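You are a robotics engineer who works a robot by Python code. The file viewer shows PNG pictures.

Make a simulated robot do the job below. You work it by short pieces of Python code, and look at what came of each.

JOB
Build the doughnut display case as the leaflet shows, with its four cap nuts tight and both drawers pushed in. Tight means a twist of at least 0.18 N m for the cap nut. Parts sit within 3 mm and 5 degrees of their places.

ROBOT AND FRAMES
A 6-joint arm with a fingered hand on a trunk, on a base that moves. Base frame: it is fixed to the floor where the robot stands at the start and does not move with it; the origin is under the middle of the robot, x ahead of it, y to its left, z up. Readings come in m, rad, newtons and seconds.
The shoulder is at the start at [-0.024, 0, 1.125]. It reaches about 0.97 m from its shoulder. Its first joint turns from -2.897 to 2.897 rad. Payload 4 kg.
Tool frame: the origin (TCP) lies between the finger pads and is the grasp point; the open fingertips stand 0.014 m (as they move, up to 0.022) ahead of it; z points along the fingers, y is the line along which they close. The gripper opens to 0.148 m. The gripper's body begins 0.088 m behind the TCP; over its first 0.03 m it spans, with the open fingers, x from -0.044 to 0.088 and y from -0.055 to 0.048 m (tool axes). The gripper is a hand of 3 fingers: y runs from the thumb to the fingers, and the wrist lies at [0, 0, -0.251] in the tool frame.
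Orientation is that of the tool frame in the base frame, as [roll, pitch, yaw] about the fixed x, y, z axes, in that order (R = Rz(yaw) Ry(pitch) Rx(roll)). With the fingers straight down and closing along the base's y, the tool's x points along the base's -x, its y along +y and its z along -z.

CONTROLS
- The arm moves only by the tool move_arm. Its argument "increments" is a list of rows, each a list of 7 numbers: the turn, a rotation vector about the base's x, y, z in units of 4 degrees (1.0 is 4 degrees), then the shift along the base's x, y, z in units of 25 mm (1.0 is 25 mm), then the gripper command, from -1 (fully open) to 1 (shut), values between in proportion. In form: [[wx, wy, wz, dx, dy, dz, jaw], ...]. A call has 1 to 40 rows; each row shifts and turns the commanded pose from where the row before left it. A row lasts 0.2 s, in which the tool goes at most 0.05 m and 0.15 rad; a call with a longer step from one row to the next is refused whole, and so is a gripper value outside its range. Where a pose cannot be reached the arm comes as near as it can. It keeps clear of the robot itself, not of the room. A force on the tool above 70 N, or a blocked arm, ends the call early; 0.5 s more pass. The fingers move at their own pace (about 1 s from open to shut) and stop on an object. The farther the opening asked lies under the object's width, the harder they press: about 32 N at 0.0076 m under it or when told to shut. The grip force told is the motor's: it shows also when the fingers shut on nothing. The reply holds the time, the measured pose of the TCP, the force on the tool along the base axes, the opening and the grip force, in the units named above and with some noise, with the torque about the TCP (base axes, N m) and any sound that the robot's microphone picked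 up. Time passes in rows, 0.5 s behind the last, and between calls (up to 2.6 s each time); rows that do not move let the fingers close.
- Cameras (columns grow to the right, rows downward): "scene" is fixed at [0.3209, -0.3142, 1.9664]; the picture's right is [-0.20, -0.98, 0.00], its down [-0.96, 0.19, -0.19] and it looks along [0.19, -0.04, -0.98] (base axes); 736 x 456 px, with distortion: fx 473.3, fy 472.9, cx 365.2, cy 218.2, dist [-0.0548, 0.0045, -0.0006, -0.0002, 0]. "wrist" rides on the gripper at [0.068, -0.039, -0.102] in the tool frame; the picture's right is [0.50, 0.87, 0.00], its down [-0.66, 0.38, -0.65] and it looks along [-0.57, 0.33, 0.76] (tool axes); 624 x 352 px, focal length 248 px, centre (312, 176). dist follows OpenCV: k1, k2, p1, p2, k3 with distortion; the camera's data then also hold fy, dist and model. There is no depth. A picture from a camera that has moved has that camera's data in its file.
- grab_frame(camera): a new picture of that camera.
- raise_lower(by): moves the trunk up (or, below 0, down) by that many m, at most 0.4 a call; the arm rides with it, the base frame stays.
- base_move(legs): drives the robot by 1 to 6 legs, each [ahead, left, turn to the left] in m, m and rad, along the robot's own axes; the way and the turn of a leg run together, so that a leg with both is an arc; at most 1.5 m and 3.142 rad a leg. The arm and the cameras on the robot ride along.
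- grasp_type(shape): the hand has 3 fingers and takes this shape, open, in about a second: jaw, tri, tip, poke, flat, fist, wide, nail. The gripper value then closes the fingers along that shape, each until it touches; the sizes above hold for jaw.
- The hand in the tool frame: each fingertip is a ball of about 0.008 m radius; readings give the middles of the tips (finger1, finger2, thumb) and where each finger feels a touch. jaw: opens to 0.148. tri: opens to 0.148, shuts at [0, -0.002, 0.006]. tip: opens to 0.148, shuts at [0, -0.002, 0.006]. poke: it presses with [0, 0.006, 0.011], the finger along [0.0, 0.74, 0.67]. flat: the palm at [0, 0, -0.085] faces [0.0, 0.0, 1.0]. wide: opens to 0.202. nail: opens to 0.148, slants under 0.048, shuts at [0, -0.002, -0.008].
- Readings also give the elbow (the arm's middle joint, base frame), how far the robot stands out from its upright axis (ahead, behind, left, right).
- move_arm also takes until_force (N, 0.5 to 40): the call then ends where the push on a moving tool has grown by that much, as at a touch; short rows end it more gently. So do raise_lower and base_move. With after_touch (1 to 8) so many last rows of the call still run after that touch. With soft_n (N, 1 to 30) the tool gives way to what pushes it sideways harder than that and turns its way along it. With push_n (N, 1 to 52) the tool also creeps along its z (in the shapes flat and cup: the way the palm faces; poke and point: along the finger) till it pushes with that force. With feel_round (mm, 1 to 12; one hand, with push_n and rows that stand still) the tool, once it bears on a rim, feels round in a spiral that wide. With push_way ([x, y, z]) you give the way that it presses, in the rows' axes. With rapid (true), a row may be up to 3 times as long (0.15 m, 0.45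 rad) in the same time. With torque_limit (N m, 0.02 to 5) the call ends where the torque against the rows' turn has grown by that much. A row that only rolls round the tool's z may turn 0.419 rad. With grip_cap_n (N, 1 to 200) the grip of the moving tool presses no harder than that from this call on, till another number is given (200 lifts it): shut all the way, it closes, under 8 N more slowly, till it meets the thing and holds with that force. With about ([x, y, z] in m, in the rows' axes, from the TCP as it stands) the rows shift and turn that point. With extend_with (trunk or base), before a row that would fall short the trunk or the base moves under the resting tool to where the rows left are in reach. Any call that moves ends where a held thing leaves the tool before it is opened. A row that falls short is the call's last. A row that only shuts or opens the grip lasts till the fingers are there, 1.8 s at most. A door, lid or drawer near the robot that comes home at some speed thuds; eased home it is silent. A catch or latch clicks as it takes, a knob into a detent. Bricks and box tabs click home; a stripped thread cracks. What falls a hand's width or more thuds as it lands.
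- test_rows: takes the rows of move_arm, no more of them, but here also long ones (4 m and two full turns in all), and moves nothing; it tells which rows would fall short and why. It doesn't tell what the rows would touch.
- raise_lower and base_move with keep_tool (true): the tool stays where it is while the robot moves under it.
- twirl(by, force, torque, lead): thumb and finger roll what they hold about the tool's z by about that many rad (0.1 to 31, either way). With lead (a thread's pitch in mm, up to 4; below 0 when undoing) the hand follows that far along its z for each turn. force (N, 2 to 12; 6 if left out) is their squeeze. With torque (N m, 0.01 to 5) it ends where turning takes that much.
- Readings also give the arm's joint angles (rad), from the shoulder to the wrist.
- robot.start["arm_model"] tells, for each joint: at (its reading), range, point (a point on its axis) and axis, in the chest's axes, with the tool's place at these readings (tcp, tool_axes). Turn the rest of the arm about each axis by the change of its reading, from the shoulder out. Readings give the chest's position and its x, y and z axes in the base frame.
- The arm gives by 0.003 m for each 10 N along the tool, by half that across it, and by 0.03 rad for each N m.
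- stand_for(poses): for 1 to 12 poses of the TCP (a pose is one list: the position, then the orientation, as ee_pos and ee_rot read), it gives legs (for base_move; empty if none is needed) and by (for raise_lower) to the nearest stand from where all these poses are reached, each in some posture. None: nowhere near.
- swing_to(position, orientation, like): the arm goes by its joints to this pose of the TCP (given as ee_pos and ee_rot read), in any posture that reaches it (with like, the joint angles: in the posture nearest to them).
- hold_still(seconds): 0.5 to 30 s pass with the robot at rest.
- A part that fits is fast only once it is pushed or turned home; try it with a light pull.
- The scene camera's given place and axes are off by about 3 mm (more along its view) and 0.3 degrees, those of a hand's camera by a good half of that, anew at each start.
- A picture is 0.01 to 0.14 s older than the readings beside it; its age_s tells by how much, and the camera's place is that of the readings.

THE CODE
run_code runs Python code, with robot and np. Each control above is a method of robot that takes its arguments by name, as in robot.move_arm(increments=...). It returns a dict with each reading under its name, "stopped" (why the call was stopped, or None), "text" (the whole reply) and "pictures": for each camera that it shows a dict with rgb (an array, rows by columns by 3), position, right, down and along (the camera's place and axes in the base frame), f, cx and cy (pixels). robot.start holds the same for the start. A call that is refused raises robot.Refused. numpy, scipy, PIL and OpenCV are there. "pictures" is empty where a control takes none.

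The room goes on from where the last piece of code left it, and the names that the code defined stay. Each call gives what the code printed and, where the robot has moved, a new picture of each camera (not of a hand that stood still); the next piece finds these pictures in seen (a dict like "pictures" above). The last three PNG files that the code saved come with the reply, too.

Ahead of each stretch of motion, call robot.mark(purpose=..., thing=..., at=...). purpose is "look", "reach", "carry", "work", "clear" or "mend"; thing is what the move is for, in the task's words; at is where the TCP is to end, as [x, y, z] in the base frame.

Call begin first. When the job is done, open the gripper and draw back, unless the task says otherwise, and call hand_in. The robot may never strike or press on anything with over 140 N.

Request:
begin()

```text
The code runs in /workdir/runs/start0.
clock: 0.0
ee_pos: [0.1935, -0.411, 1.1264]
ee_rot: [-3.141, 0.0, 3.141]
ft_force: [-1.0, -0.5, 0.0]
ft_torque: [-0.02, 0.0, 0.0]
finger_gap: 0.1479
gripper_force: 0.0
shape: jaw
fingertips: [[0.071, 0.0408, 0.0059], [-0.0706, 0.0411, 0.006], [0.0005, -0.0821, 0.0059]]
joint angles: [1.155, 0.201, 0.0, 1.714, 0.131, 1.176, -2.775]
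elbow: [0.0678, -0.1021, 1.4779]
trunk travel left (down, up): [-0.275, 0.042]
robot x, y, heading: [-0.002, -0.0003, 0.002]
stands out: [0.275, 0.278, 0.36, 0.503]
chest position: [-0.0539, 0.0009, 1.1293]
chest axes: [[0.9912, 0.0, -0.1322], [0.0, 1.0, 0.0], [0.1322, 0.0, 0.9912]]
at 0 s; pictures: scene, wrist
```

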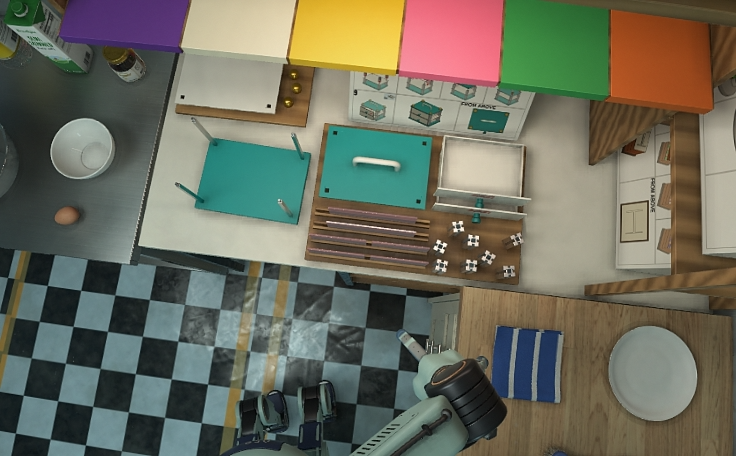

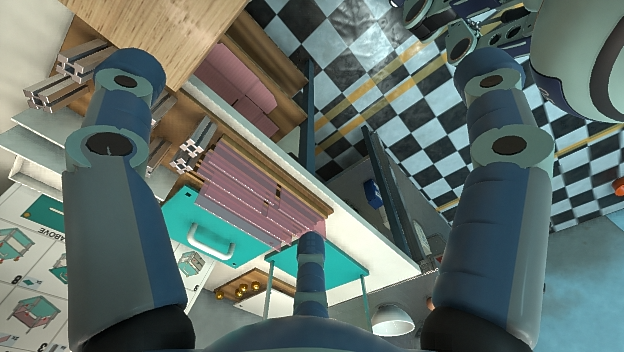

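```python
import cv2, numpy as np
from PIL import Image
s=robot.start
print(s.keys())
for k,v in s.items():
    if k not in('pictures',): print(k,v)
for k,p in s['pictures'].items():
    print(k,{a:b for a,b in p.items() if a!='rgb'})
sc=s['pictures']['scene']['rgb']
def crop(img,x0,y0,x1,y1,sc_,name):
    im=Image.fromarray(img[y0:y1,x0:x1]).resize((int((x1-x0)*sc_),int((y1-y0)*sc_)),Image.LANCZOS); im.save(name)
crop(sc,140,30,560,300,3.5,'a.png')
crop(sc,330,50,560,160,6,'b.png')
crop(s['pictures']['wrist']['rgb'],0,0,624,352,2.5,'c.png')
```

```text
dict_keys(['stopped', 'text', 'clock', 'ee_pos', 'ee_rot', 'ft_force', 'ft_torque', 'finger_gap', 'gripper_force', 'shape', 'fingertips', 'joint angles', 'elbow', 'trunk travel left (down, up)', 'robot x, y, heading', 'stands out', 'chest position', 'chest axes', 'pictures', 'arm_model'])
stopped None
text clock: 0.0
ee_pos: [0.1935, -0.411, 1.1264]
ee_rot: [-3.141, 0.0, 3.141]
ft_force: [-1.0, -0.5, 0.0]
ft_torque: [-0.02, 0.0, 0.0]
finger_gap: 0.1479
gripper_force: 0.0
shape: jaw
fingertips: [[0.071, 0.0408, 0.0059], [-0.0706, 0.0411, 0.006], [0.0005, -0.0821, 0.0059]]
joint angles: [1.155, 0.201, 0.0, 1.714, 0.131, 1.176, -2.775]
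elbow: [0.0678, -0.1021, 1.4779]
trunk travel left (down, up): [-0.275, 0.042]
robot x, y, heading: [-0.002, -0.0003, 0.002]
stands out: [0.275, 0.278, 0.36, 0.503]
chest position: [-0.0539, 0.0009, 1.1293]
chest axes: [[0.9912, 0.0, -0.1322], [0.0, 1.0, 0.0], [0.1322, 0.0, 0.9912]]
clock 0.0
ee_pos [0.1935, -0.411, 1.1264]
ee_rot [-3.141, 0.0, 3.141]
ft_force [-1.0, -0.5, 0.0]
ft_torque [-0.02, 0.0, 0.0]
finger_gap 0.1479
gripper_force 0.0
shape jaw
fingertips [[0.071, 0.0408, 0.0059], [-0.0706, 0.0411, 0.006], [0.0005, -0.0821, 0.0059]]
joint angles [1.155, 0.201, 0.0, 1.714, 0.131, 1.176, -2.775]
elbow [0.0678, -0.1021, 1.4779]
trunk travel left (down, up) [-0.275, 0.042]
robot x, y, heading [-0.002, -0.0003, 0.002]
stands out [0.275, 0.278, 0.36, 0.503]
chest position [-0.0539, 0.0009, 1.1293]
chest axes [[0.9912, 0.0, -0.1322], [0.0, 1.0, 0.0], [0.1322, 0.0, 0.9912]]
arm_model {'at': [1.15628, 0.20054, 0.0, 1.71444, 0.13125, 1.176, -2.7749], 'range': [[-2.86234, 2.86234], [-1.46608, 2.05949], [0.0, 0.0], [0.03491, 2.56563], [-2.86234, 2.86234], [-2.00713, 2.00713], [-3.00197, 3.00197]], 'point': [[0.03, 0.0, -0.1675], [0.03, 0.0, 0.0], [0.039, -0.0205, 0.1101], [0.0751, -0.1024, 0.3593], [0.1221, -0.2094, 0.3578], [0.2112, -0.4119, 0.2785], [0.2205, -0.4119, 0.2091]], 'axis': [[0.0, 0.0, -1.0], [0.9153, 0.4028, 0.0], [0.0, 0.0, 0.0], [0.9153, 0.4028, 0.0], [0.3791, -0.8616, -0.3374], [0.9252, 0.3589, 0.1232], [0.132, 0.0, -0.9912]], 'slides': [False, False, False, False, False, False, False], 'tcp': [0.2443, -0.4119, 0.03], 'tool_axes': [[-0.9912, -0.0003, -0.132], [-0.0003, 1.0, -0.0001], [0.132, 0.0, -0.9912]]}
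scene {'position': array([ 0.3209, -0.3142,  1.9664]), 'right': array([-0.1973, -0.9803,  0.    ]), 'down': array([-0.9625,  0.1937, -0.1898]), 'along': array([ 0.1861, -0.0374, -0.9818]), 'f': 473.3, 'cx': 365.2, 'cy': 218.2, 'fy': 472.9, 'dist': array([-0.0548,  0.0045, -0.0006, -0.0002,  0.    ]), 'model': 'radial', 'age_s': 0.053}
wrist {'position': array([ 0.1237, -0.4511,  1.2275]), 'right': array([-5.008e-01,  8.656e-01,  3.000e-04]), 'down': array([0.6552, 0.3789, 0.6536]), 'along': array([ 0.5656,  0.3274, -0.7569]), 'f': 247.9, 'cx': 312.0, 'cy': 176.0, 'age_s': 0.037}
at 0 s; pictures: a.png, b.png, c.png
```

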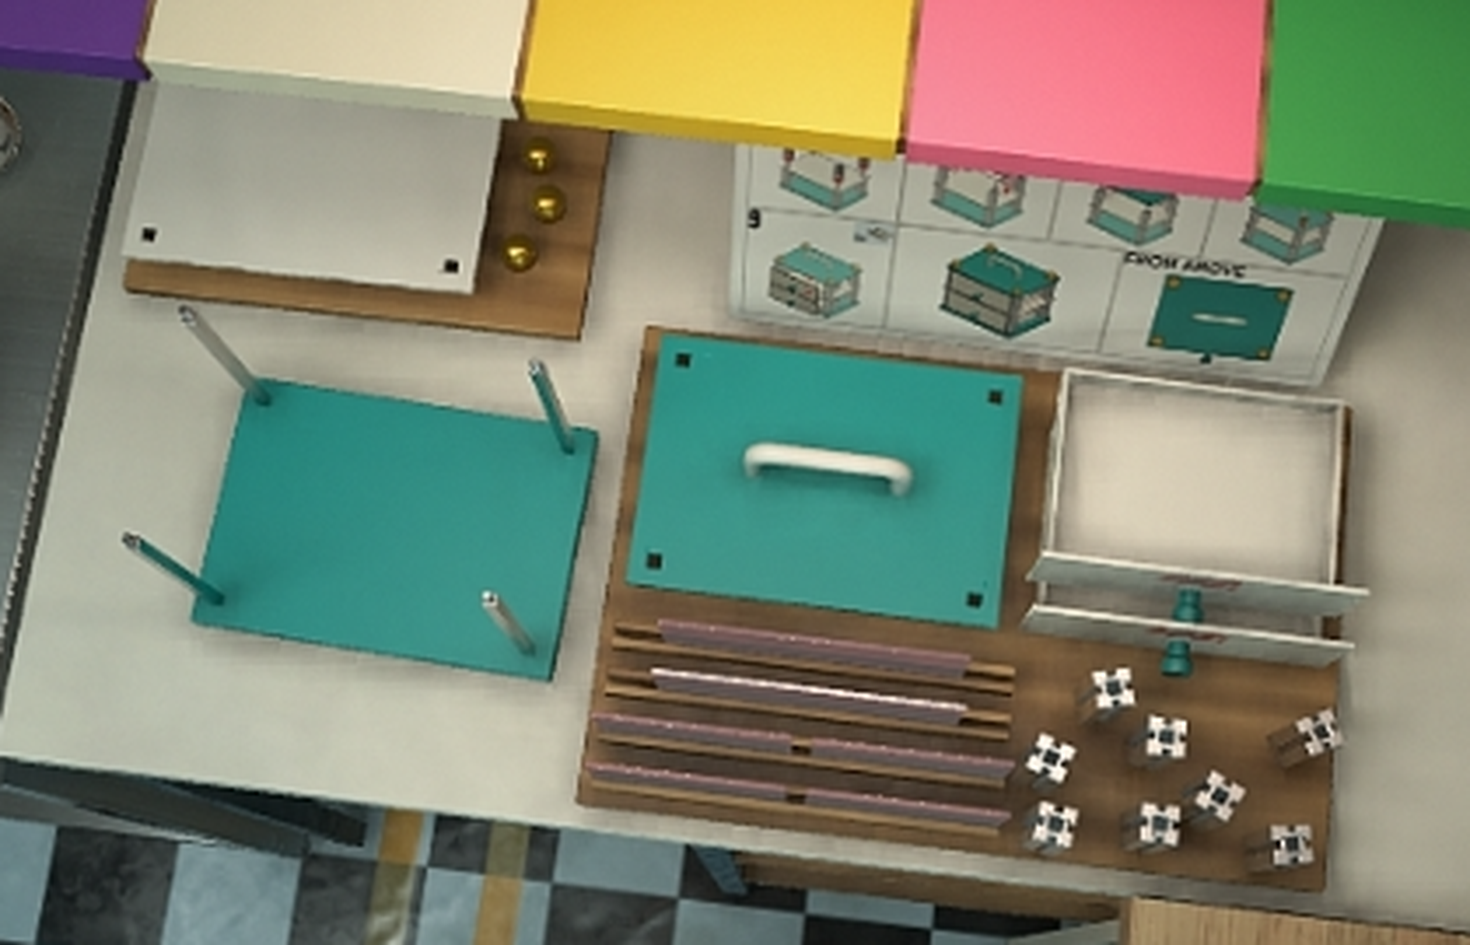

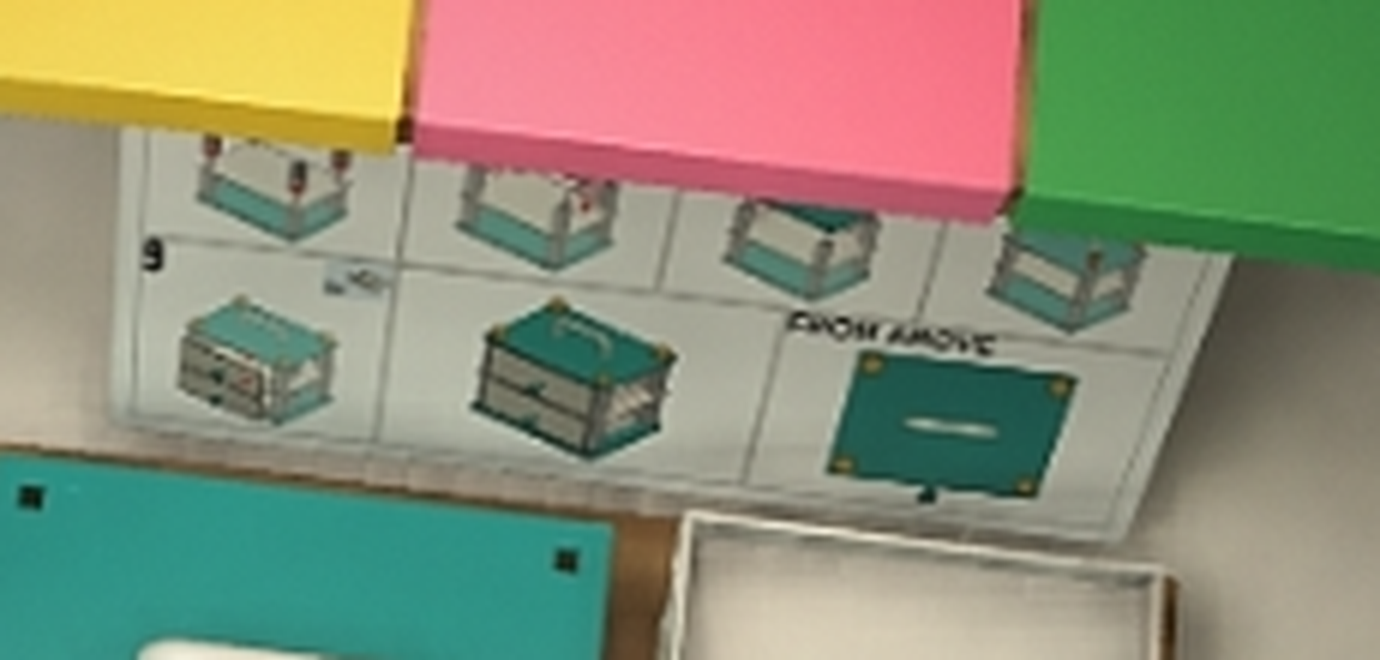

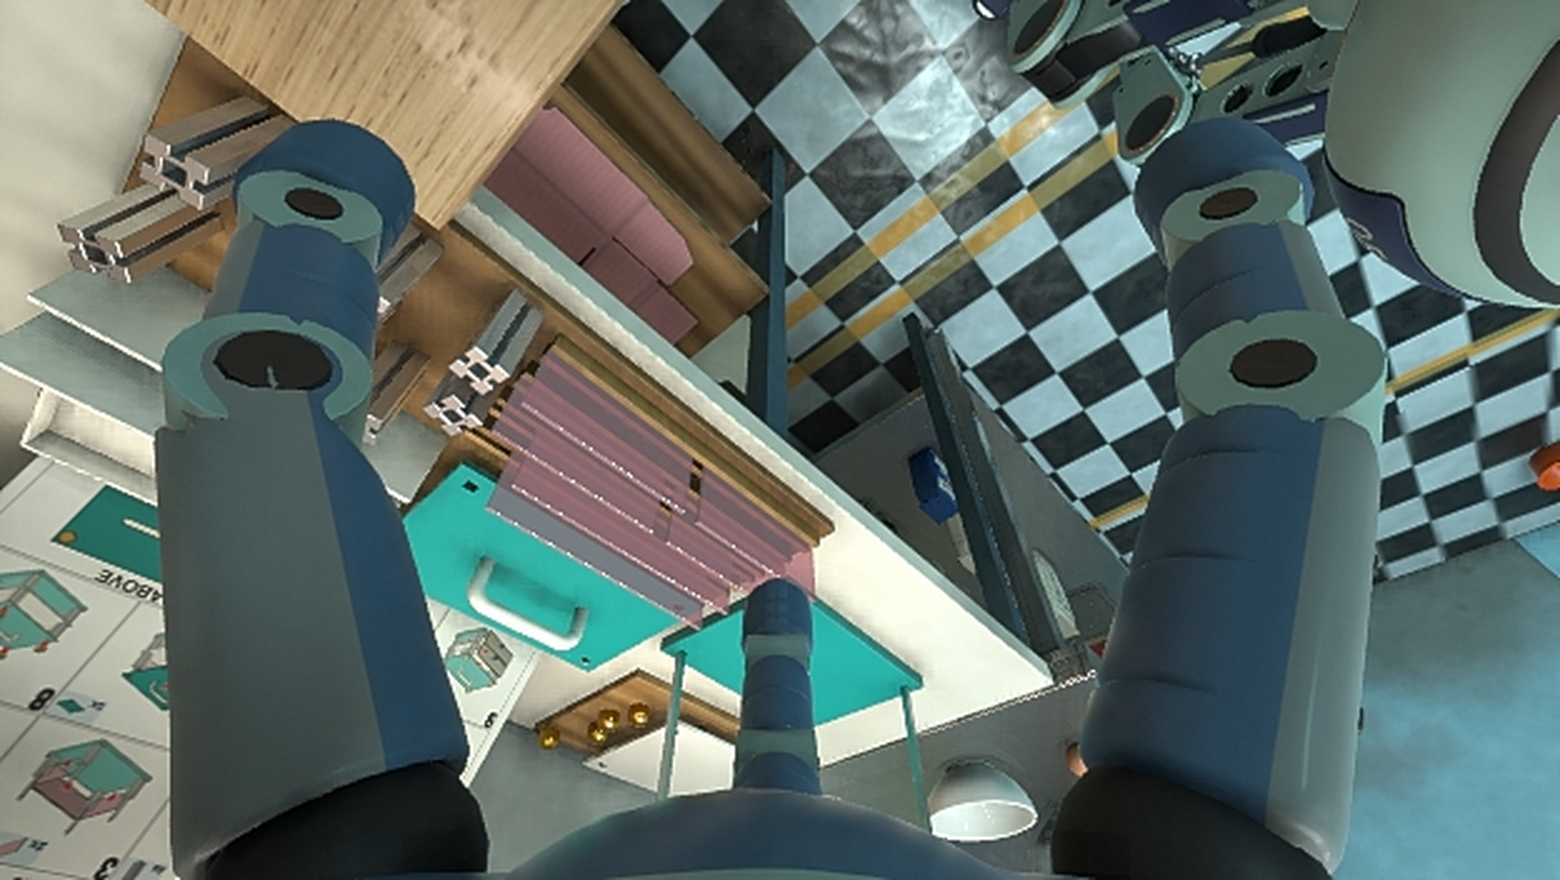

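```python
from scipy.spatial.transform import Rotation as Rot
def ray(p,u,v):
    if 'dist' in p and p['dist'] is not None:
        K=np.array([[p['f'],0,p['cx']],[0,p.get('fy',p['f']),p['cy']],[0,0,1]])
        x,y=cv2.undistortPoints(np.array([[[u,v]]],float),K,np.array(p['dist'],float))[0,0]
    else:
        x=(u-p['cx'])/p['f'];y=(v-p['cy'])/p['f']
    d=np.array(p['along'])+x*np.array(p['right'])+y*np.array(p['down'])
    return np.array(p['position'],float),d/np.linalg.norm(d)
def onz(p,u,v,z):
    o,d=ray(p,u,v); return o+d*(z-o[2])/d[2]
def proj(p,X):
    X=np.atleast_2d(np.array(X,float))-np.array(p['position'])
    c=np.stack([X@p['right'],X@p['down'],X@p['along']],1)
    x=c[:,0]/c[:,2];y=c[:,1]/c[:,2]
    if 'dist' in p and p['dist'] is not None:
        k1,k2,p1,p2,k3=p['dist'];r2=x*x+y*y;f=1+k1*r2+k2*r2**2+k3*r2**3
        x,y=x*f+2*p1*x*y+p2*(r2+2*x*x),y*f+p1*(r2+2*y*y)+2*p2*x*y
    return np.stack([p['f']*x+p['cx'],p.get('fy',p['f'])*y+p['cy']],1).squeeze()
def tri(*obs):
    A=np.zeros((3,3));b=np.zeros(3);R=[]
    for p,u,v in obs:
        o,d=ray(p,u,v);M=np.eye(3)-np.outer(d,d);A+=M;b+=M@o;R.append((M,o))
    X=np.linalg.solve(A,b)
    return X,[round(float(np.linalg.norm(M@(X-o))),4) for M,o in R]
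def grab(cam,n=6):
    fr=[robot.grab_frame(camera=cam) for i in range(n)]
    ps=[f['pictures'][cam] for f in fr]
    p=dict(ps[-1]);p['rgbf']=np.mean([q['rgb'].astype(float) for q in ps],0);p['rgb']=np.clip(p['rgbf']+.5,0,255).astype(np.uint8)
    for k in('position','right','down','along'): p[k]=np.mean([q[k] for q in ps],0)
    p['ee_pos']=np.mean([f['ee_pos'] for f in fr],0) if 'ee_pos' in fr[0] else None
    p['ee_rot']=fr[-1].get('ee_rot')
    return p
r=robot.grab_frame(camera='scene');print(r.keys(),r['text'])
S0=grab('scene',10);W0=grab('wrist',6)
from PIL import ImageDraw
def view(p,x0,y0,x1,y1,k,name,pts=None,step=10,grid=True):
    img=p['rgb'] if isinstance(p,dict) else p
    im=Image.fromarray(img[y0:y1,x0:x1]).resize((int((x1-x0)*k),int((y1-y0)*k)),Image.BICUBIC)
    d=ImageDraw.Draw(im)
    if grid:
        for x in range((x0//step+1)*step,x1,step):
            X=(x-x0+.5)*k;d.line([X,0,X,8],fill=(255,0,0));d.text((X-8,9),str(x),fill=(255,255,0))
        for y in range((y0//step+1)*step,y1,step):
            Y=(y-y0+.5)*k;d.line([0,Y,8,Y],fill=(255,0,0));d.text((10,Y-5),str(y),fill=(255,255,0))
    if pts is not None:
        for q in np.atleast_2d(pts):
            X=(q[0]-x0+.5)*k;Y=(q[1]-y0+.5)*k;d.line([X-4,Y,X+4,Y],fill=(255,0,0));d.line([X,Y-4,X,Y+4],fill=(255,0,0))
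    im.save(name)
view(S0,165,40,335,235,6,'a.png')
view(S0,295,115,445,280,7,'b.png')
view(S0,420,125,540,290,7,'c.png')
```

```text
dict_keys(['stopped', 'text', 'taken', 'pictures']) taken
at 0 s; pictures: a.png, b.png, c.png
```

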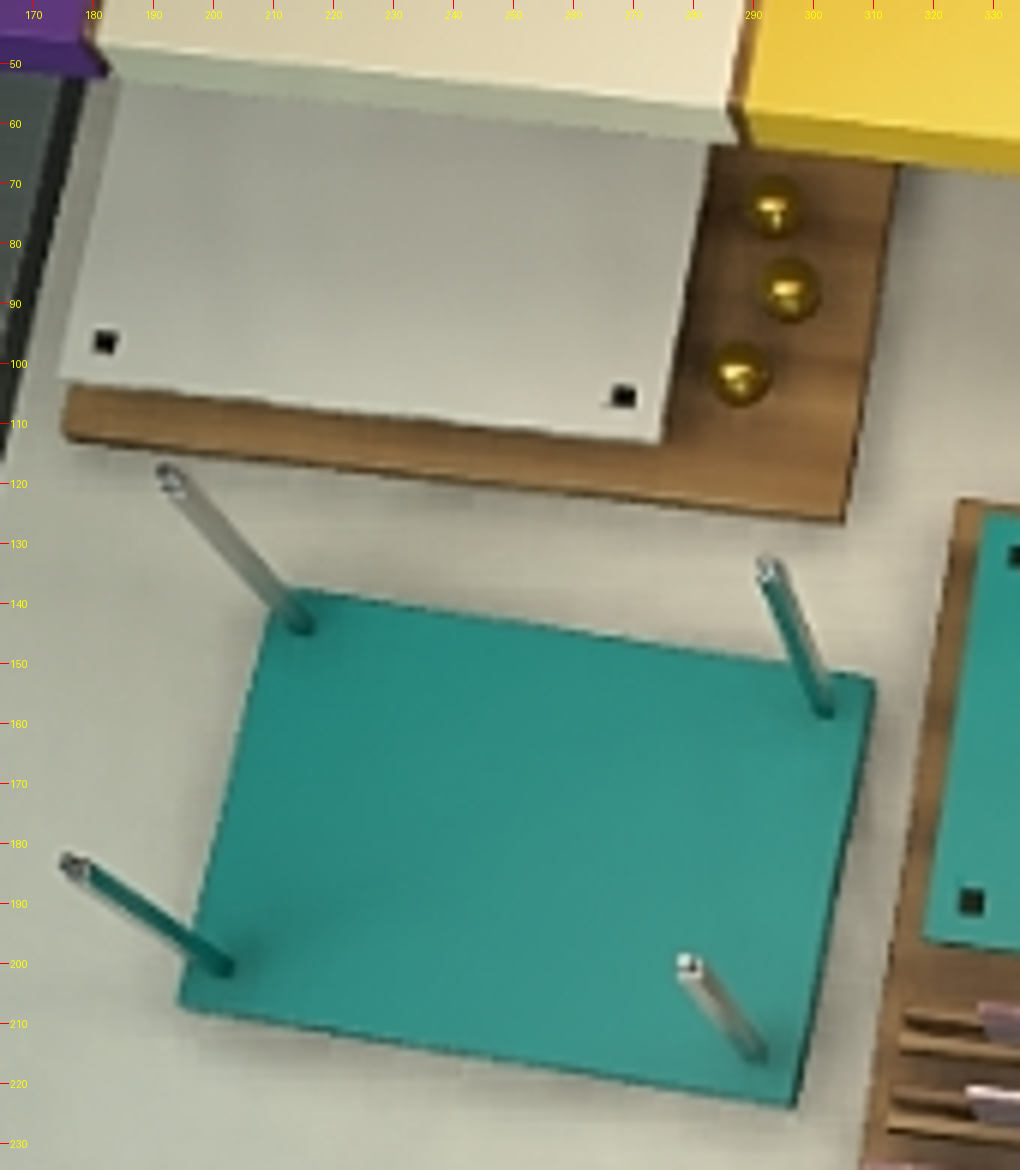

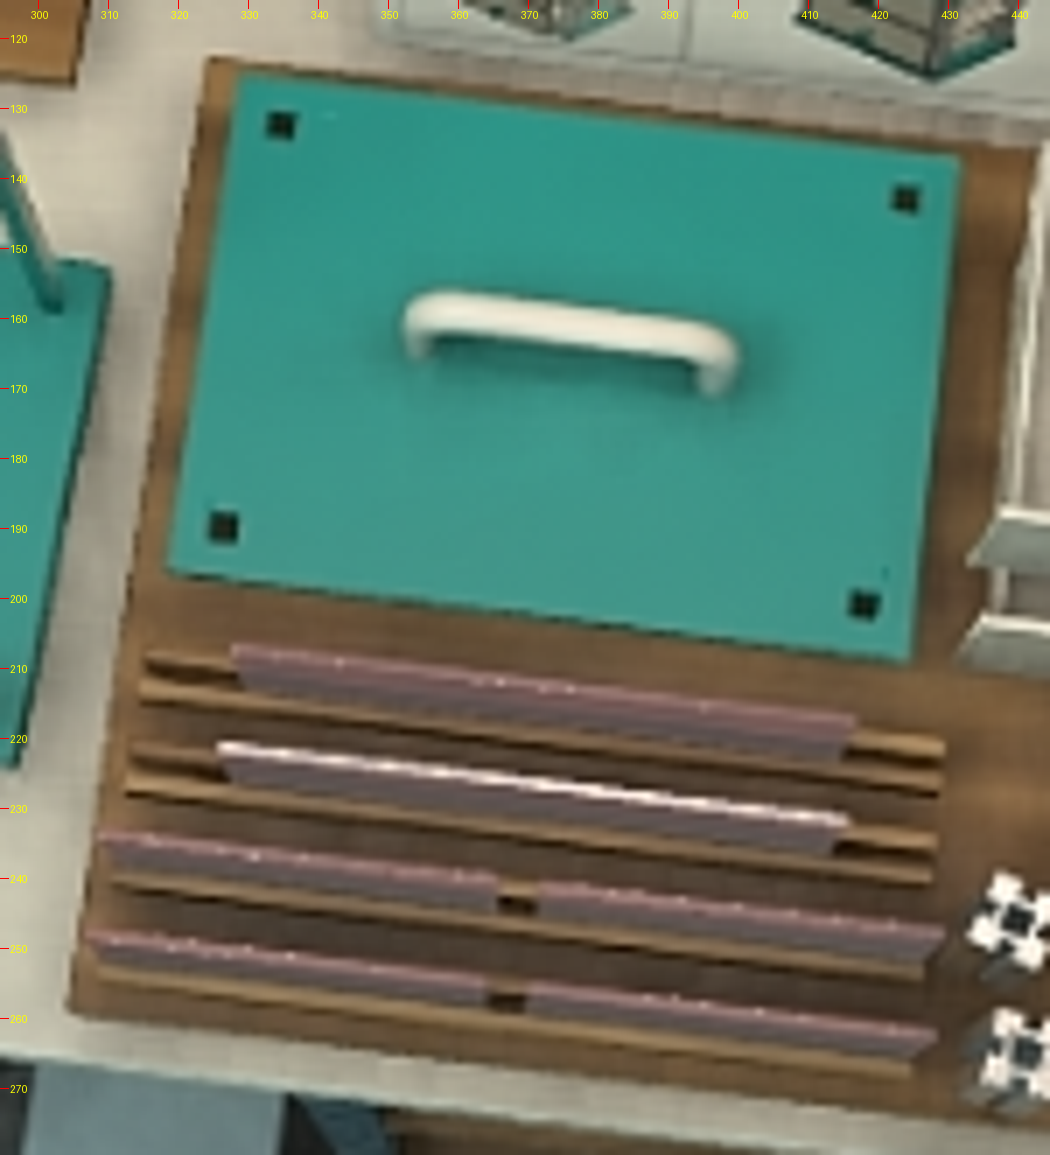

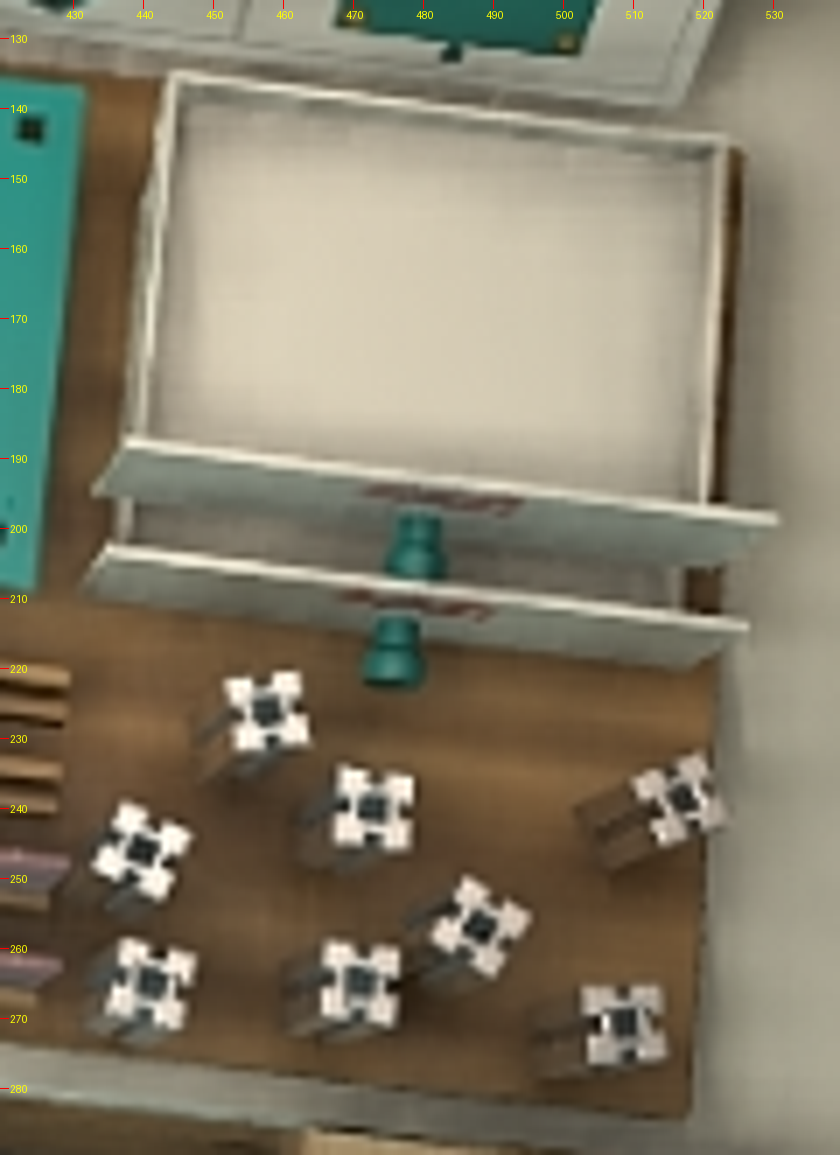

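```python
view(W0,150,130,380,330,6,'a.png')
view(W0,0,0,230,200,6,'b.png')
view(W0,0,170,230,352,6,'c.png')
```

```text
at 0 s; pictures: a.png, b.png, c.png
```

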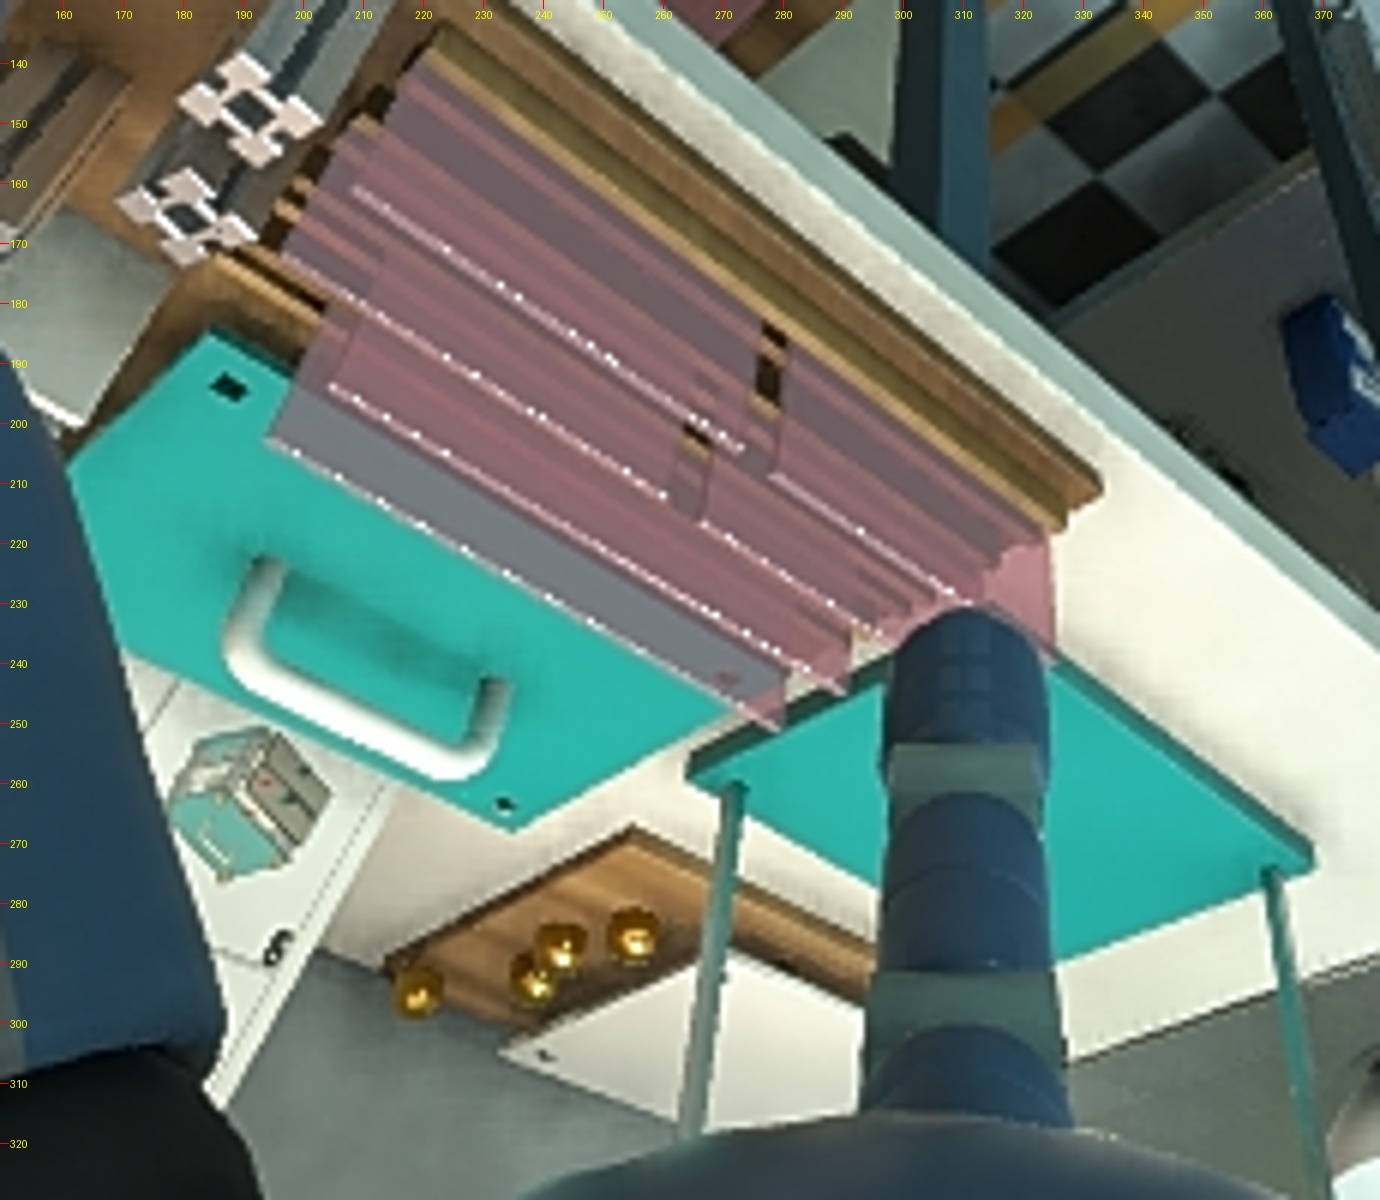

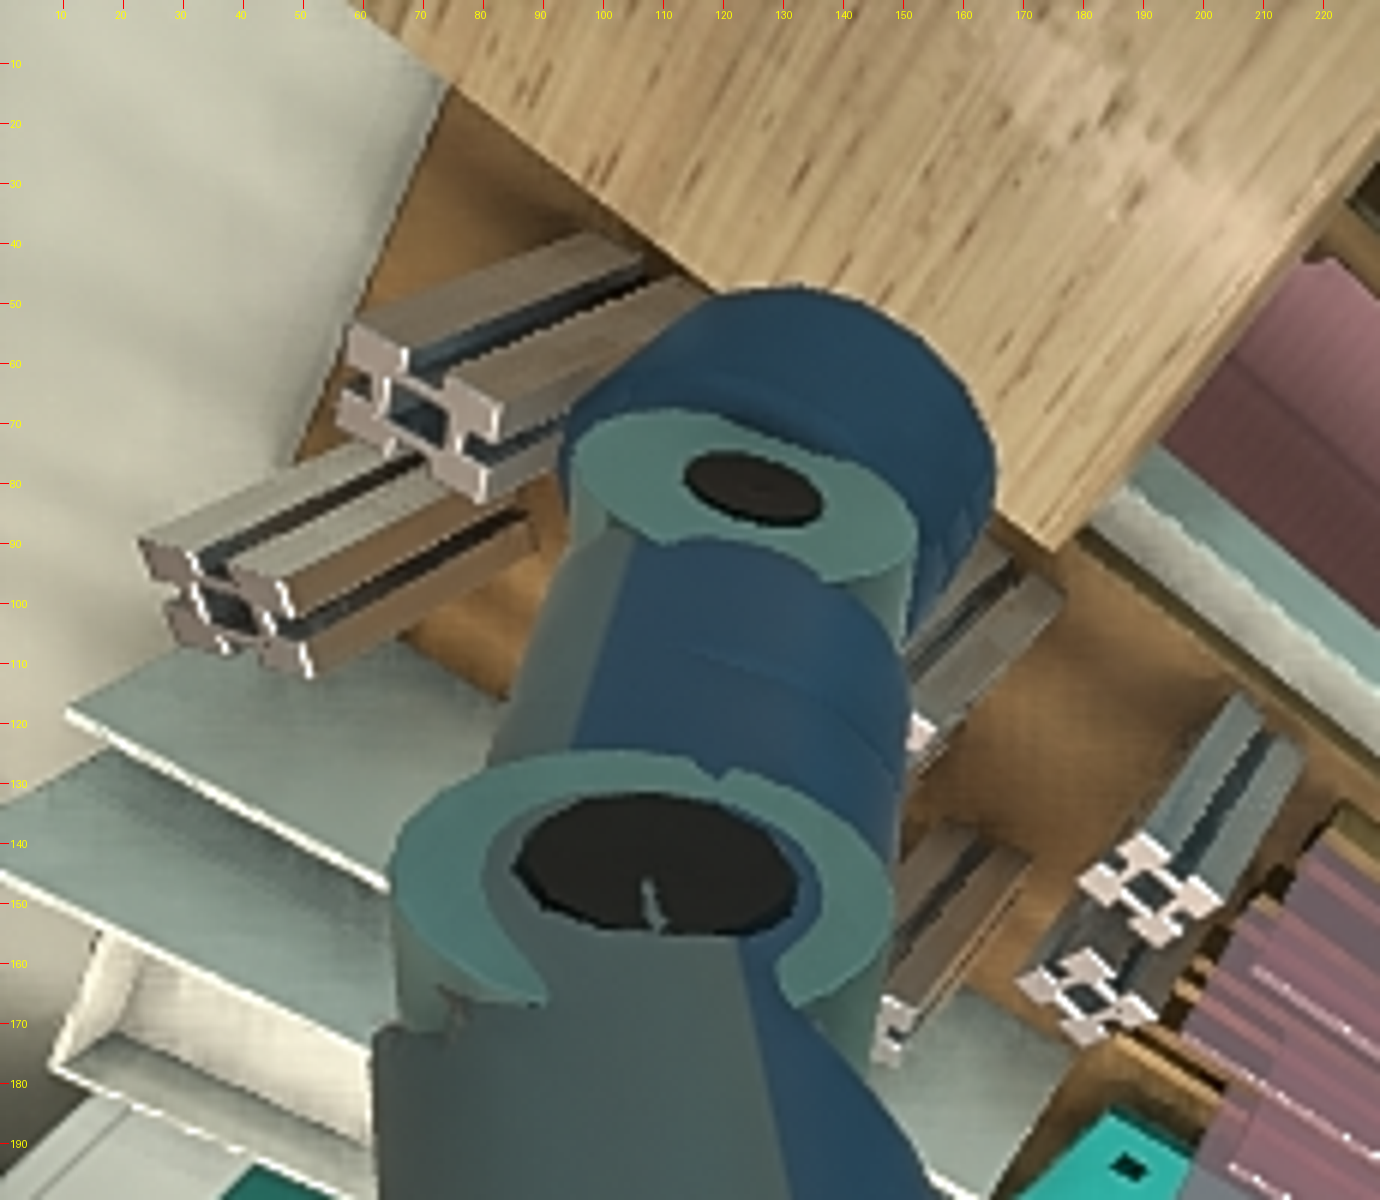

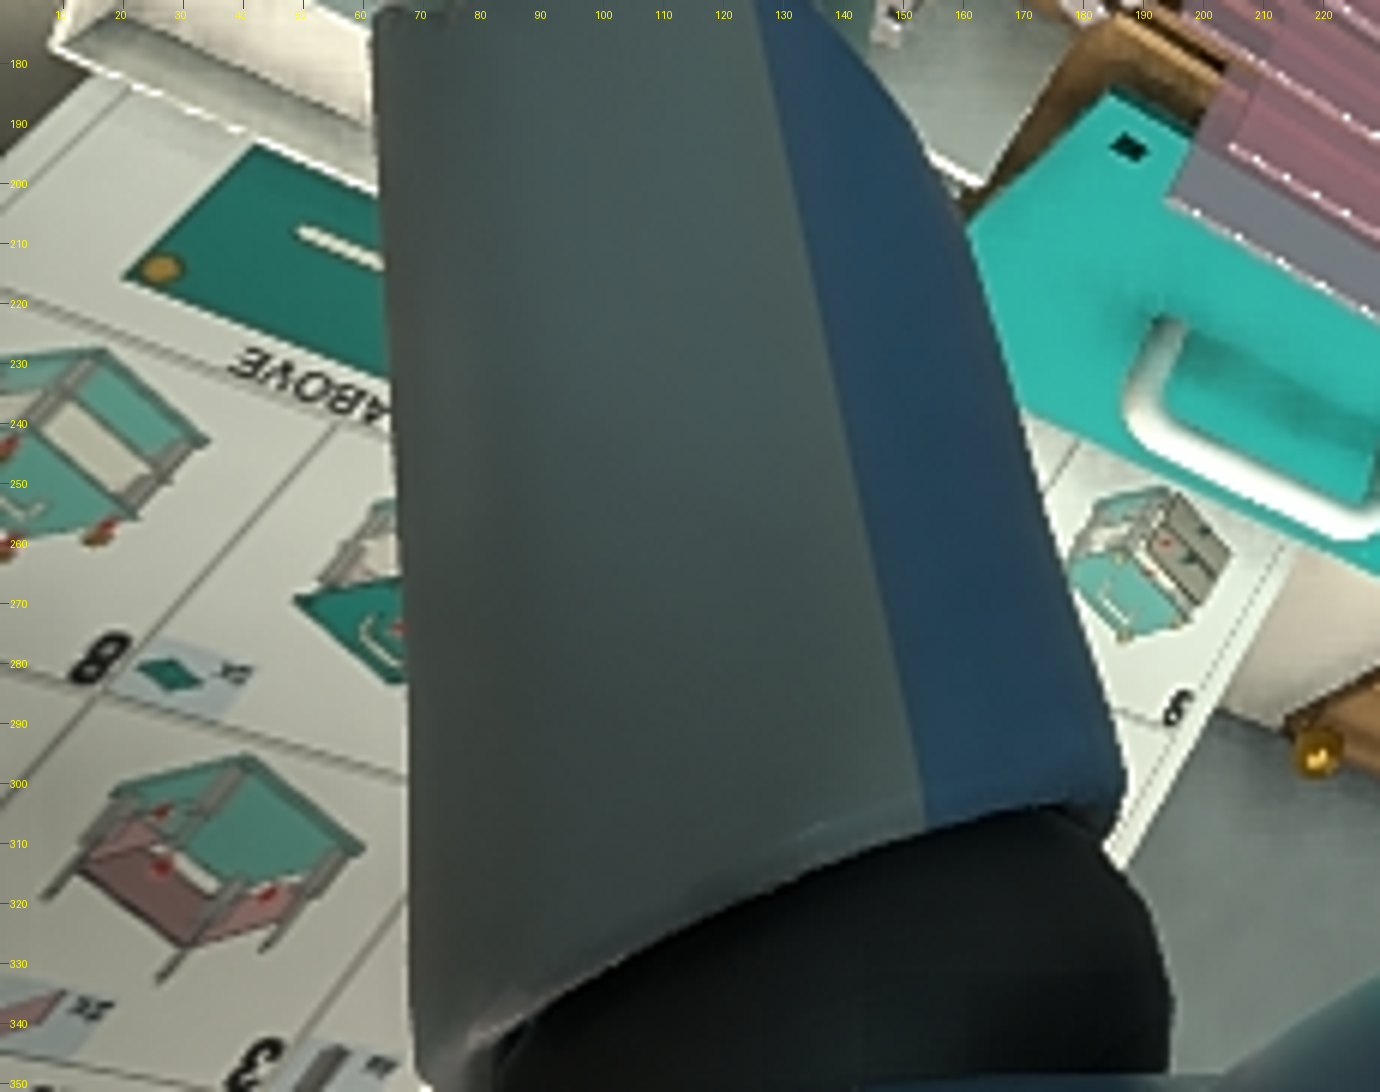

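```python
np.set_printoptions(precision=4,suppress=True,linewidth=150)
pairs={
'lid hole FR':((417.8,200.8),(187.5,194)),
'lid hole BL':((334.6,132.3),(233.6,263.5)),
'lid corner FR':((424.5,209),(184.7,184.3)),
'lid corner BL':((328.5,124.5),(235,268)),
'postA':((441,265),(191,147.7)),
'postB':((439.6,246),(181,165.5)),
'postH':((508.6,270.8),(69,69)),
'postG':((516.8,238.7),(37.3,101)),
'nut1':((287.8,101.5),(255.2,285.3)),
'nut2':((296,87.6),(243,287.5)),
'nut3':((293.4,74),(238.3,292)),
'base FL':((194,207),(368,274)),
'base BR':((310,152.5),(264,259)),
'tray FL':((304.3,258.5),(333,210.5)),
'tray2 FR':((305,126),(255,268)),
'shelf FR':((274.3,113),(269,287)),
'pane long BR':((416.5,217),(194,203)),
'pane long BL':((327.5,207),(279,251)),
'pane long2 R':((415.5,232),(204.5,193.5)),
'pane long2 L':((325.5,221),(290.5,244.5)),
'pane s R':((428,262.5),(208,160.5)),
'pane s L':((364,255),(273.5,204.5)),
'drawer low front R':((526,214),(10.5,118)),
'drawer up back R':((523,144.5),(8,177.5)),
}
for k,(a,b) in pairs.items(): print(k,*tri((S0,*a),(W0,*b)))
```

```text
lid hole FR [ 0.5429 -0.4874  0.883 ] [0.0025, 0.0025]
lid hole BL [ 0.7495 -0.3265  0.8823] [0.0019, 0.0019]
lid corner FR [ 0.5208 -0.4982  0.8815] [0.002, 0.002]
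lid corner BL [ 0.7727 -0.3154  0.8809] [0.0016, 0.0016]
postA [ 0.3817 -0.4974  0.9352] [0.0023, 0.0023]
postB [ 0.4231 -0.5037  0.9343] [0.002, 0.002]
postH [ 0.3386 -0.6384  0.9395] [0.0023, 0.0023]
postG [ 0.4035 -0.6746  0.9382] [0.0024, 0.0024]
nut1 [ 0.8557 -0.2266  0.8732] [0.0008, 0.0008]
nut2 [ 0.8888 -0.2532  0.8728] [0.0013, 0.0013]
nut3 [ 0.9278 -0.2539  0.8717] [0.0024, 0.0024]
base FL [0.6387 0.0389 0.8658] [0.0023, 0.0023]
base BR [ 0.7166 -0.2573  0.8654] [0.001, 0.001]
tray FL [ 0.4653 -0.1977  0.8566] [0.001, 0.001]
tray2 FR [ 0.7905 -0.2563  0.8561] [0.0006, 0.0006]
shelf FR [ 0.8291 -0.1905  0.8808] [0.0017, 0.0017]
pane long BR [ 0.4968 -0.4677  0.9348] [0.0019, 0.0019]
pane long BL [ 0.559  -0.2778  0.9338] [0.0019, 0.0019]
pane long2 R [ 0.4642 -0.4581  0.9351] [0.0018, 0.0018]
pane long2 L [ 0.5288 -0.2668  0.9316] [0.0012, 0.0012]
pane s R [ 0.3929 -0.4707  0.9346] [0.0022, 0.0022]
pane s L [ 0.4398 -0.3406  0.9251] [0.0061, 0.0061]
drawer low front R [ 0.4539 -0.7111  0.9336] [0.0026, 0.0026]
drawer up back R [ 0.6205 -0.7562  0.9113] [0.0019, 0.0019]
at 0 s; pictures: none, as the robot has not moved
```

```python
from scipy.optimize import least_squares
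# counter direction
A=onz(S0,304.3,258.5,0.856);B=onz(S0,517.8,283.7,0.856);d=A-B;print('tray front',A,B,np.degrees(np.arctan2(d[1],d[0]))-90)
TH=np.arctan2(d[1],d[0])-np.pi/2
def ab(X): X=np.array(X);return np.array([X[0]*np.cos(TH)+X[1]*np.sin(TH),-X[0]*np.sin(TH)+X[1]*np.cos(TH),X[2]])
def xy(a,b,z=0): return np.array([a*np.cos(TH)-b*np.sin(TH),a*np.sin(TH)+b*np.cos(TH),z])
rods={'FL':((201.5,200.3),(176.3,183.5)),'FR':((290.5,215),(279.3,200.3)),'BL':((214.5,143.5),(192.5,119)),'BR':((302,157.5),(292.5,134.3))}
for k,(b,t) in rods.items():
    X=onz(S0,*b,0.866)
    f=lambda z:proj(S0,[X[0],X[1],z[0]])-t
    r=least_squares(f,[1.0]);print(k,X,ab(X),r.x,r.fun)
for n,q,z in [('base FL',(194,207),.866),('base FR',(297,224),.866),('base BR',(310,152.5),.866),('base BL',(209.5,137),.866),
  ('counter front L',(140,245),.85),('counter front',(300,266),.85),('table corner',(463,287),.9),('table edge',(455,345),.9),
  ('shelf FL',(174.5,102.5),.881),('shelf FR',(274.3,113),.881),('shelf hole FL',(182,96.3),.881),('shelf hole FR',(268.4,105.4),.881),
  ('lid FL',(318.3,195.8),.881),('lid FR',(424.5,209),.881),('lid BR',(431.5,137),.881),('lid BL',(328.5,124.5),.881),
  ('lid hFL',(326.3,189.7),.881),('lid hFR',(417.8,200.8),.881),('lid hBR',(423.7,142.9),.881),('lid hBL',(334.6,132.3),.881),
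  ('leaflet bl',(349,120),.85),('leaflet br',(516.5,139.5),.85),('foot',(260,395),.05),('foot',(315,382),.05)]:
    X=onz(S0,*q,z);print(n,X,ab(X))
print('table corner',tri((S0,463,287),(W0,175,91)))
def pose(a,b,z,yaw=0): return list(xy(a,b,z))+[np.pi,0,np.pi+TH+yaw]
for ps in ([pose(.56,-.43,.93),pose(.75,.22,1.15),pose(.75,0,1.15)],[pose(.92,.245,.88),pose(.92,.04,.87),pose(.62,.1,1.1)],[pose(.56,-.43,.93),pose(.92,.245,.88)]):
    print(robot.stand_for(poses=ps))
```

```text
tray front [ 0.4648 -0.1969  0.856 ] [ 0.3073 -0.6762  0.856 ] -18.190051723648295
FL [0.6499 0.0205 0.866 ] [0.611  0.2224 0.866 ] [1.0213] [ 0.074  -0.1099]
FR [ 0.572  -0.1838  0.866 ] [0.6008 0.004  0.866 ] [1.0181] [-0.2462  0.194 ]
BL [ 0.7861 -0.0297  0.866 ] [0.7561 0.2171 0.866 ] [1.019] [-0.0462  0.0416]
BR [ 0.7073 -0.2351  0.866 ] [ 0.7454 -0.0026  0.866 ] [1.0212] [-0.1104  0.0457]
base FL [0.6371 0.0406 0.866 ] [0.5926 0.2374 0.866 ]
base FR [ 0.5476 -0.1952  0.866 ] [ 0.5812 -0.0145  0.866 ]
base BR [ 0.716  -0.2564  0.866 ] [ 0.7603 -0.0201  0.866 ]
base BL [ 0.8054 -0.0198  0.866 ] [0.7714 0.2327 0.866 ]
counter front L [0.5748 0.1874 0.85  ] [0.4876 0.3575 0.85  ]
counter front [ 0.4501 -0.1832  0.85  ] [ 0.4848 -0.0335  0.85  ]
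table corner [ 0.3257 -0.5386  0.9   ] [ 0.4776 -0.41    0.9   ]
table edge [ 0.2059 -0.4921  0.9   ] [ 0.3493 -0.4032  0.9   ]
shelf FL [0.9069 0.0507 0.881 ] [0.8457 0.3313 0.881 ]
shelf FR [ 0.8283 -0.1889  0.881 ] [0.8459 0.0791 0.881 ]
shelf hole FL [0.9195 0.0303 0.881 ] [0.8641 0.3158 0.881 ]
shelf hole FR [ 0.8511 -0.1778  0.881 ] [0.864  0.0968 0.881 ]
lid FL [ 0.6013 -0.2577  0.881 ] [ 0.6517 -0.0572  0.881 ]
lid FR [ 0.5207 -0.4963  0.881 ] [ 0.6497 -0.3089  0.881 ]
lid BR [ 0.6915 -0.5525  0.881 ] [ 0.8294 -0.3091  0.881 ]
lid BL [ 0.7722 -0.3138  0.881 ] [ 0.8316 -0.0571  0.881 ]
lid hFL [ 0.6121 -0.2789  0.881 ] [ 0.6686 -0.0739  0.881 ]
lid hFR [ 0.5431 -0.4852  0.881 ] [ 0.6674 -0.2914  0.881 ]
lid hBR [ 0.6805 -0.5306  0.881 ] [ 0.8121 -0.2917  0.881 ]
lid hBL [ 0.7494 -0.3247  0.881 ] [ 0.8133 -0.0745  0.881 ]
leaflet bl [ 0.7867 -0.3664  0.85  ] [ 0.8618 -0.1025  0.85  ]
leaflet br [ 0.6544 -0.7672  0.85  ] [ 0.8612 -0.5246  0.85  ]
foot [0.0781 0.1516 0.05  ] [0.0269 0.1684 0.05  ]
foot [ 0.0853 -0.0674  0.05  ] [ 0.1021 -0.0374  0.05  ]
table corner (array([ 0.3254, -0.5399,  0.9071]), [0.0028, 0.0028])
{'stopped': None, 'text': 'legs: [[0.3, 0.0, 0.0]]\nby: 0.0', 'legs': [[0.3, 0.0, 0.0]], 'by': 0.0, 'pictures': {}}
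{'stopped': None, 'text': 'legs: [[0.3, 0.0, 0.0]]\nby: 0.0', 'legs': [[0.3, 0.0, 0.0]], 'by': 0.0, 'pictures': {}}
{'stopped': None, 'text': 'legs: [[0.3, 0.0, 0.0]]\nby: 0.0', 'legs': [[0.3, 0.0, 0.0]], 'by': 0.0, 'pictures': {}}
at 0 s; pictures: scene, wrist
```

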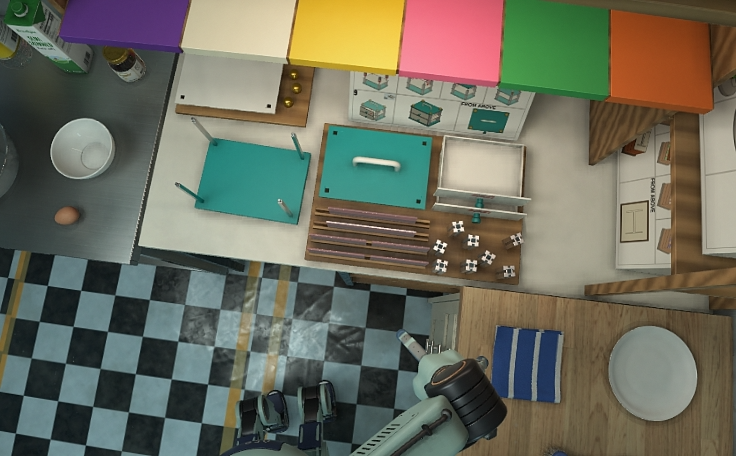

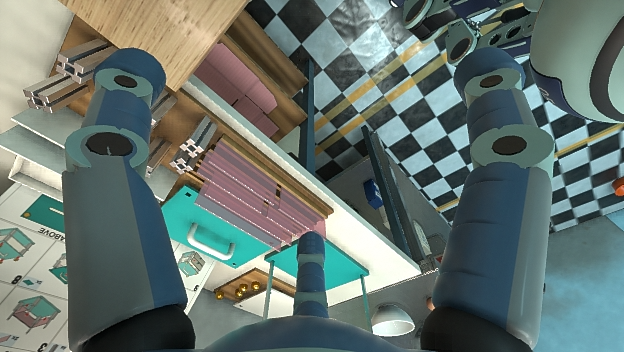

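```python
view(S0,190,260,530,456,4,'a.png',step=20)
view(W0,380,0,624,200,5,'b.png',step=20)
view(S0,520,0,736,320,4,'c.png',step=20)
for z in (0.8,1.0,1.2): print(z,onz(S0,290,446,z),onz(S0,225,452,z),onz(S0,345,450,z))
for z in (0.3,0.6,0.8): print(z,ab(onz(S0,432,300,z)),ab(onz(S0,430,340,z)))
am=robot.start['arm_model']
AP=np.array(am['point']);AX=np.array(am['axis']);Q0=np.array(am['at']);QR=np.array(am['range'])
T0p=np.array(am['tcp']);T0R=np.array(am['tool_axes']).T
def fk(q,chest=None):
    R=np.eye(3);t=np.zeros(3);pts=[]
    for i in range(7):
        pts.append(R@AP[i]+t)
        if i==2: continue
        Ri=Rot.from_rotvec(AX[i]/np.linalg.norm(AX[i])*(q[i]-Q0[i])).as_matrix()
        t=R@(AP[i]-Ri@AP[i])+t;R=R@Ri
    p=R@T0p+t;Rt=R@T0R;pts=np.array(pts)
    if chest is not None:
        cp,cR=chest;p=cR@p+cp;Rt=cR@Rt;pts=pts@cR.T+cp
    return p,Rt,pts
ch0=(np.array(s['chest position']),np.array(s['chest axes']).T)
print(fk(Q0,ch0))
```

```text
0.8 [ 0.0465 -0.0804  0.8   ] [0.0616 0.0713 0.8   ] [ 0.0131 -0.2044  0.8   ]
1.0 [ 0.0935 -0.1205  1.    ] [0.106  0.0052 1.    ] [ 0.0659 -0.2232  1.    ]
1.2 [ 0.1406 -0.1606  1.2   ] [ 0.1505 -0.0609  1.2   ] [ 0.1187 -0.2421  1.2   ]
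0.3 [ 0.4622 -0.4253  0.3   ] [ 0.326  -0.4315  0.3   ]
0.6 [ 0.4516 -0.3844  0.6   ] [ 0.3398 -0.3895  0.6   ]
0.8 [ 0.4444 -0.3572  0.8   ] [ 0.3491 -0.3615  0.8   ]
(array([ 0.1922, -0.411 ,  1.1267]), array([[-0.9999, -0.0003, -0.0002],
       [-0.0003,  1.    ,  0.    ],
       [ 0.0002, -0.0001, -0.9999]]), array([[-0.0463,  0.0009,  0.9593],
       [-0.0242,  0.0009,  1.1253],
       [-0.0007, -0.0196,  1.2333],
       [ 0.068 , -0.1015,  1.4755],
       [ 0.1144, -0.2085,  1.4678],
       [ 0.1923, -0.411 ,  1.3774],
       [ 0.1923, -0.411 ,  1.3074]]))
at 0 s; pictures: a.png, b.png, c.png
```

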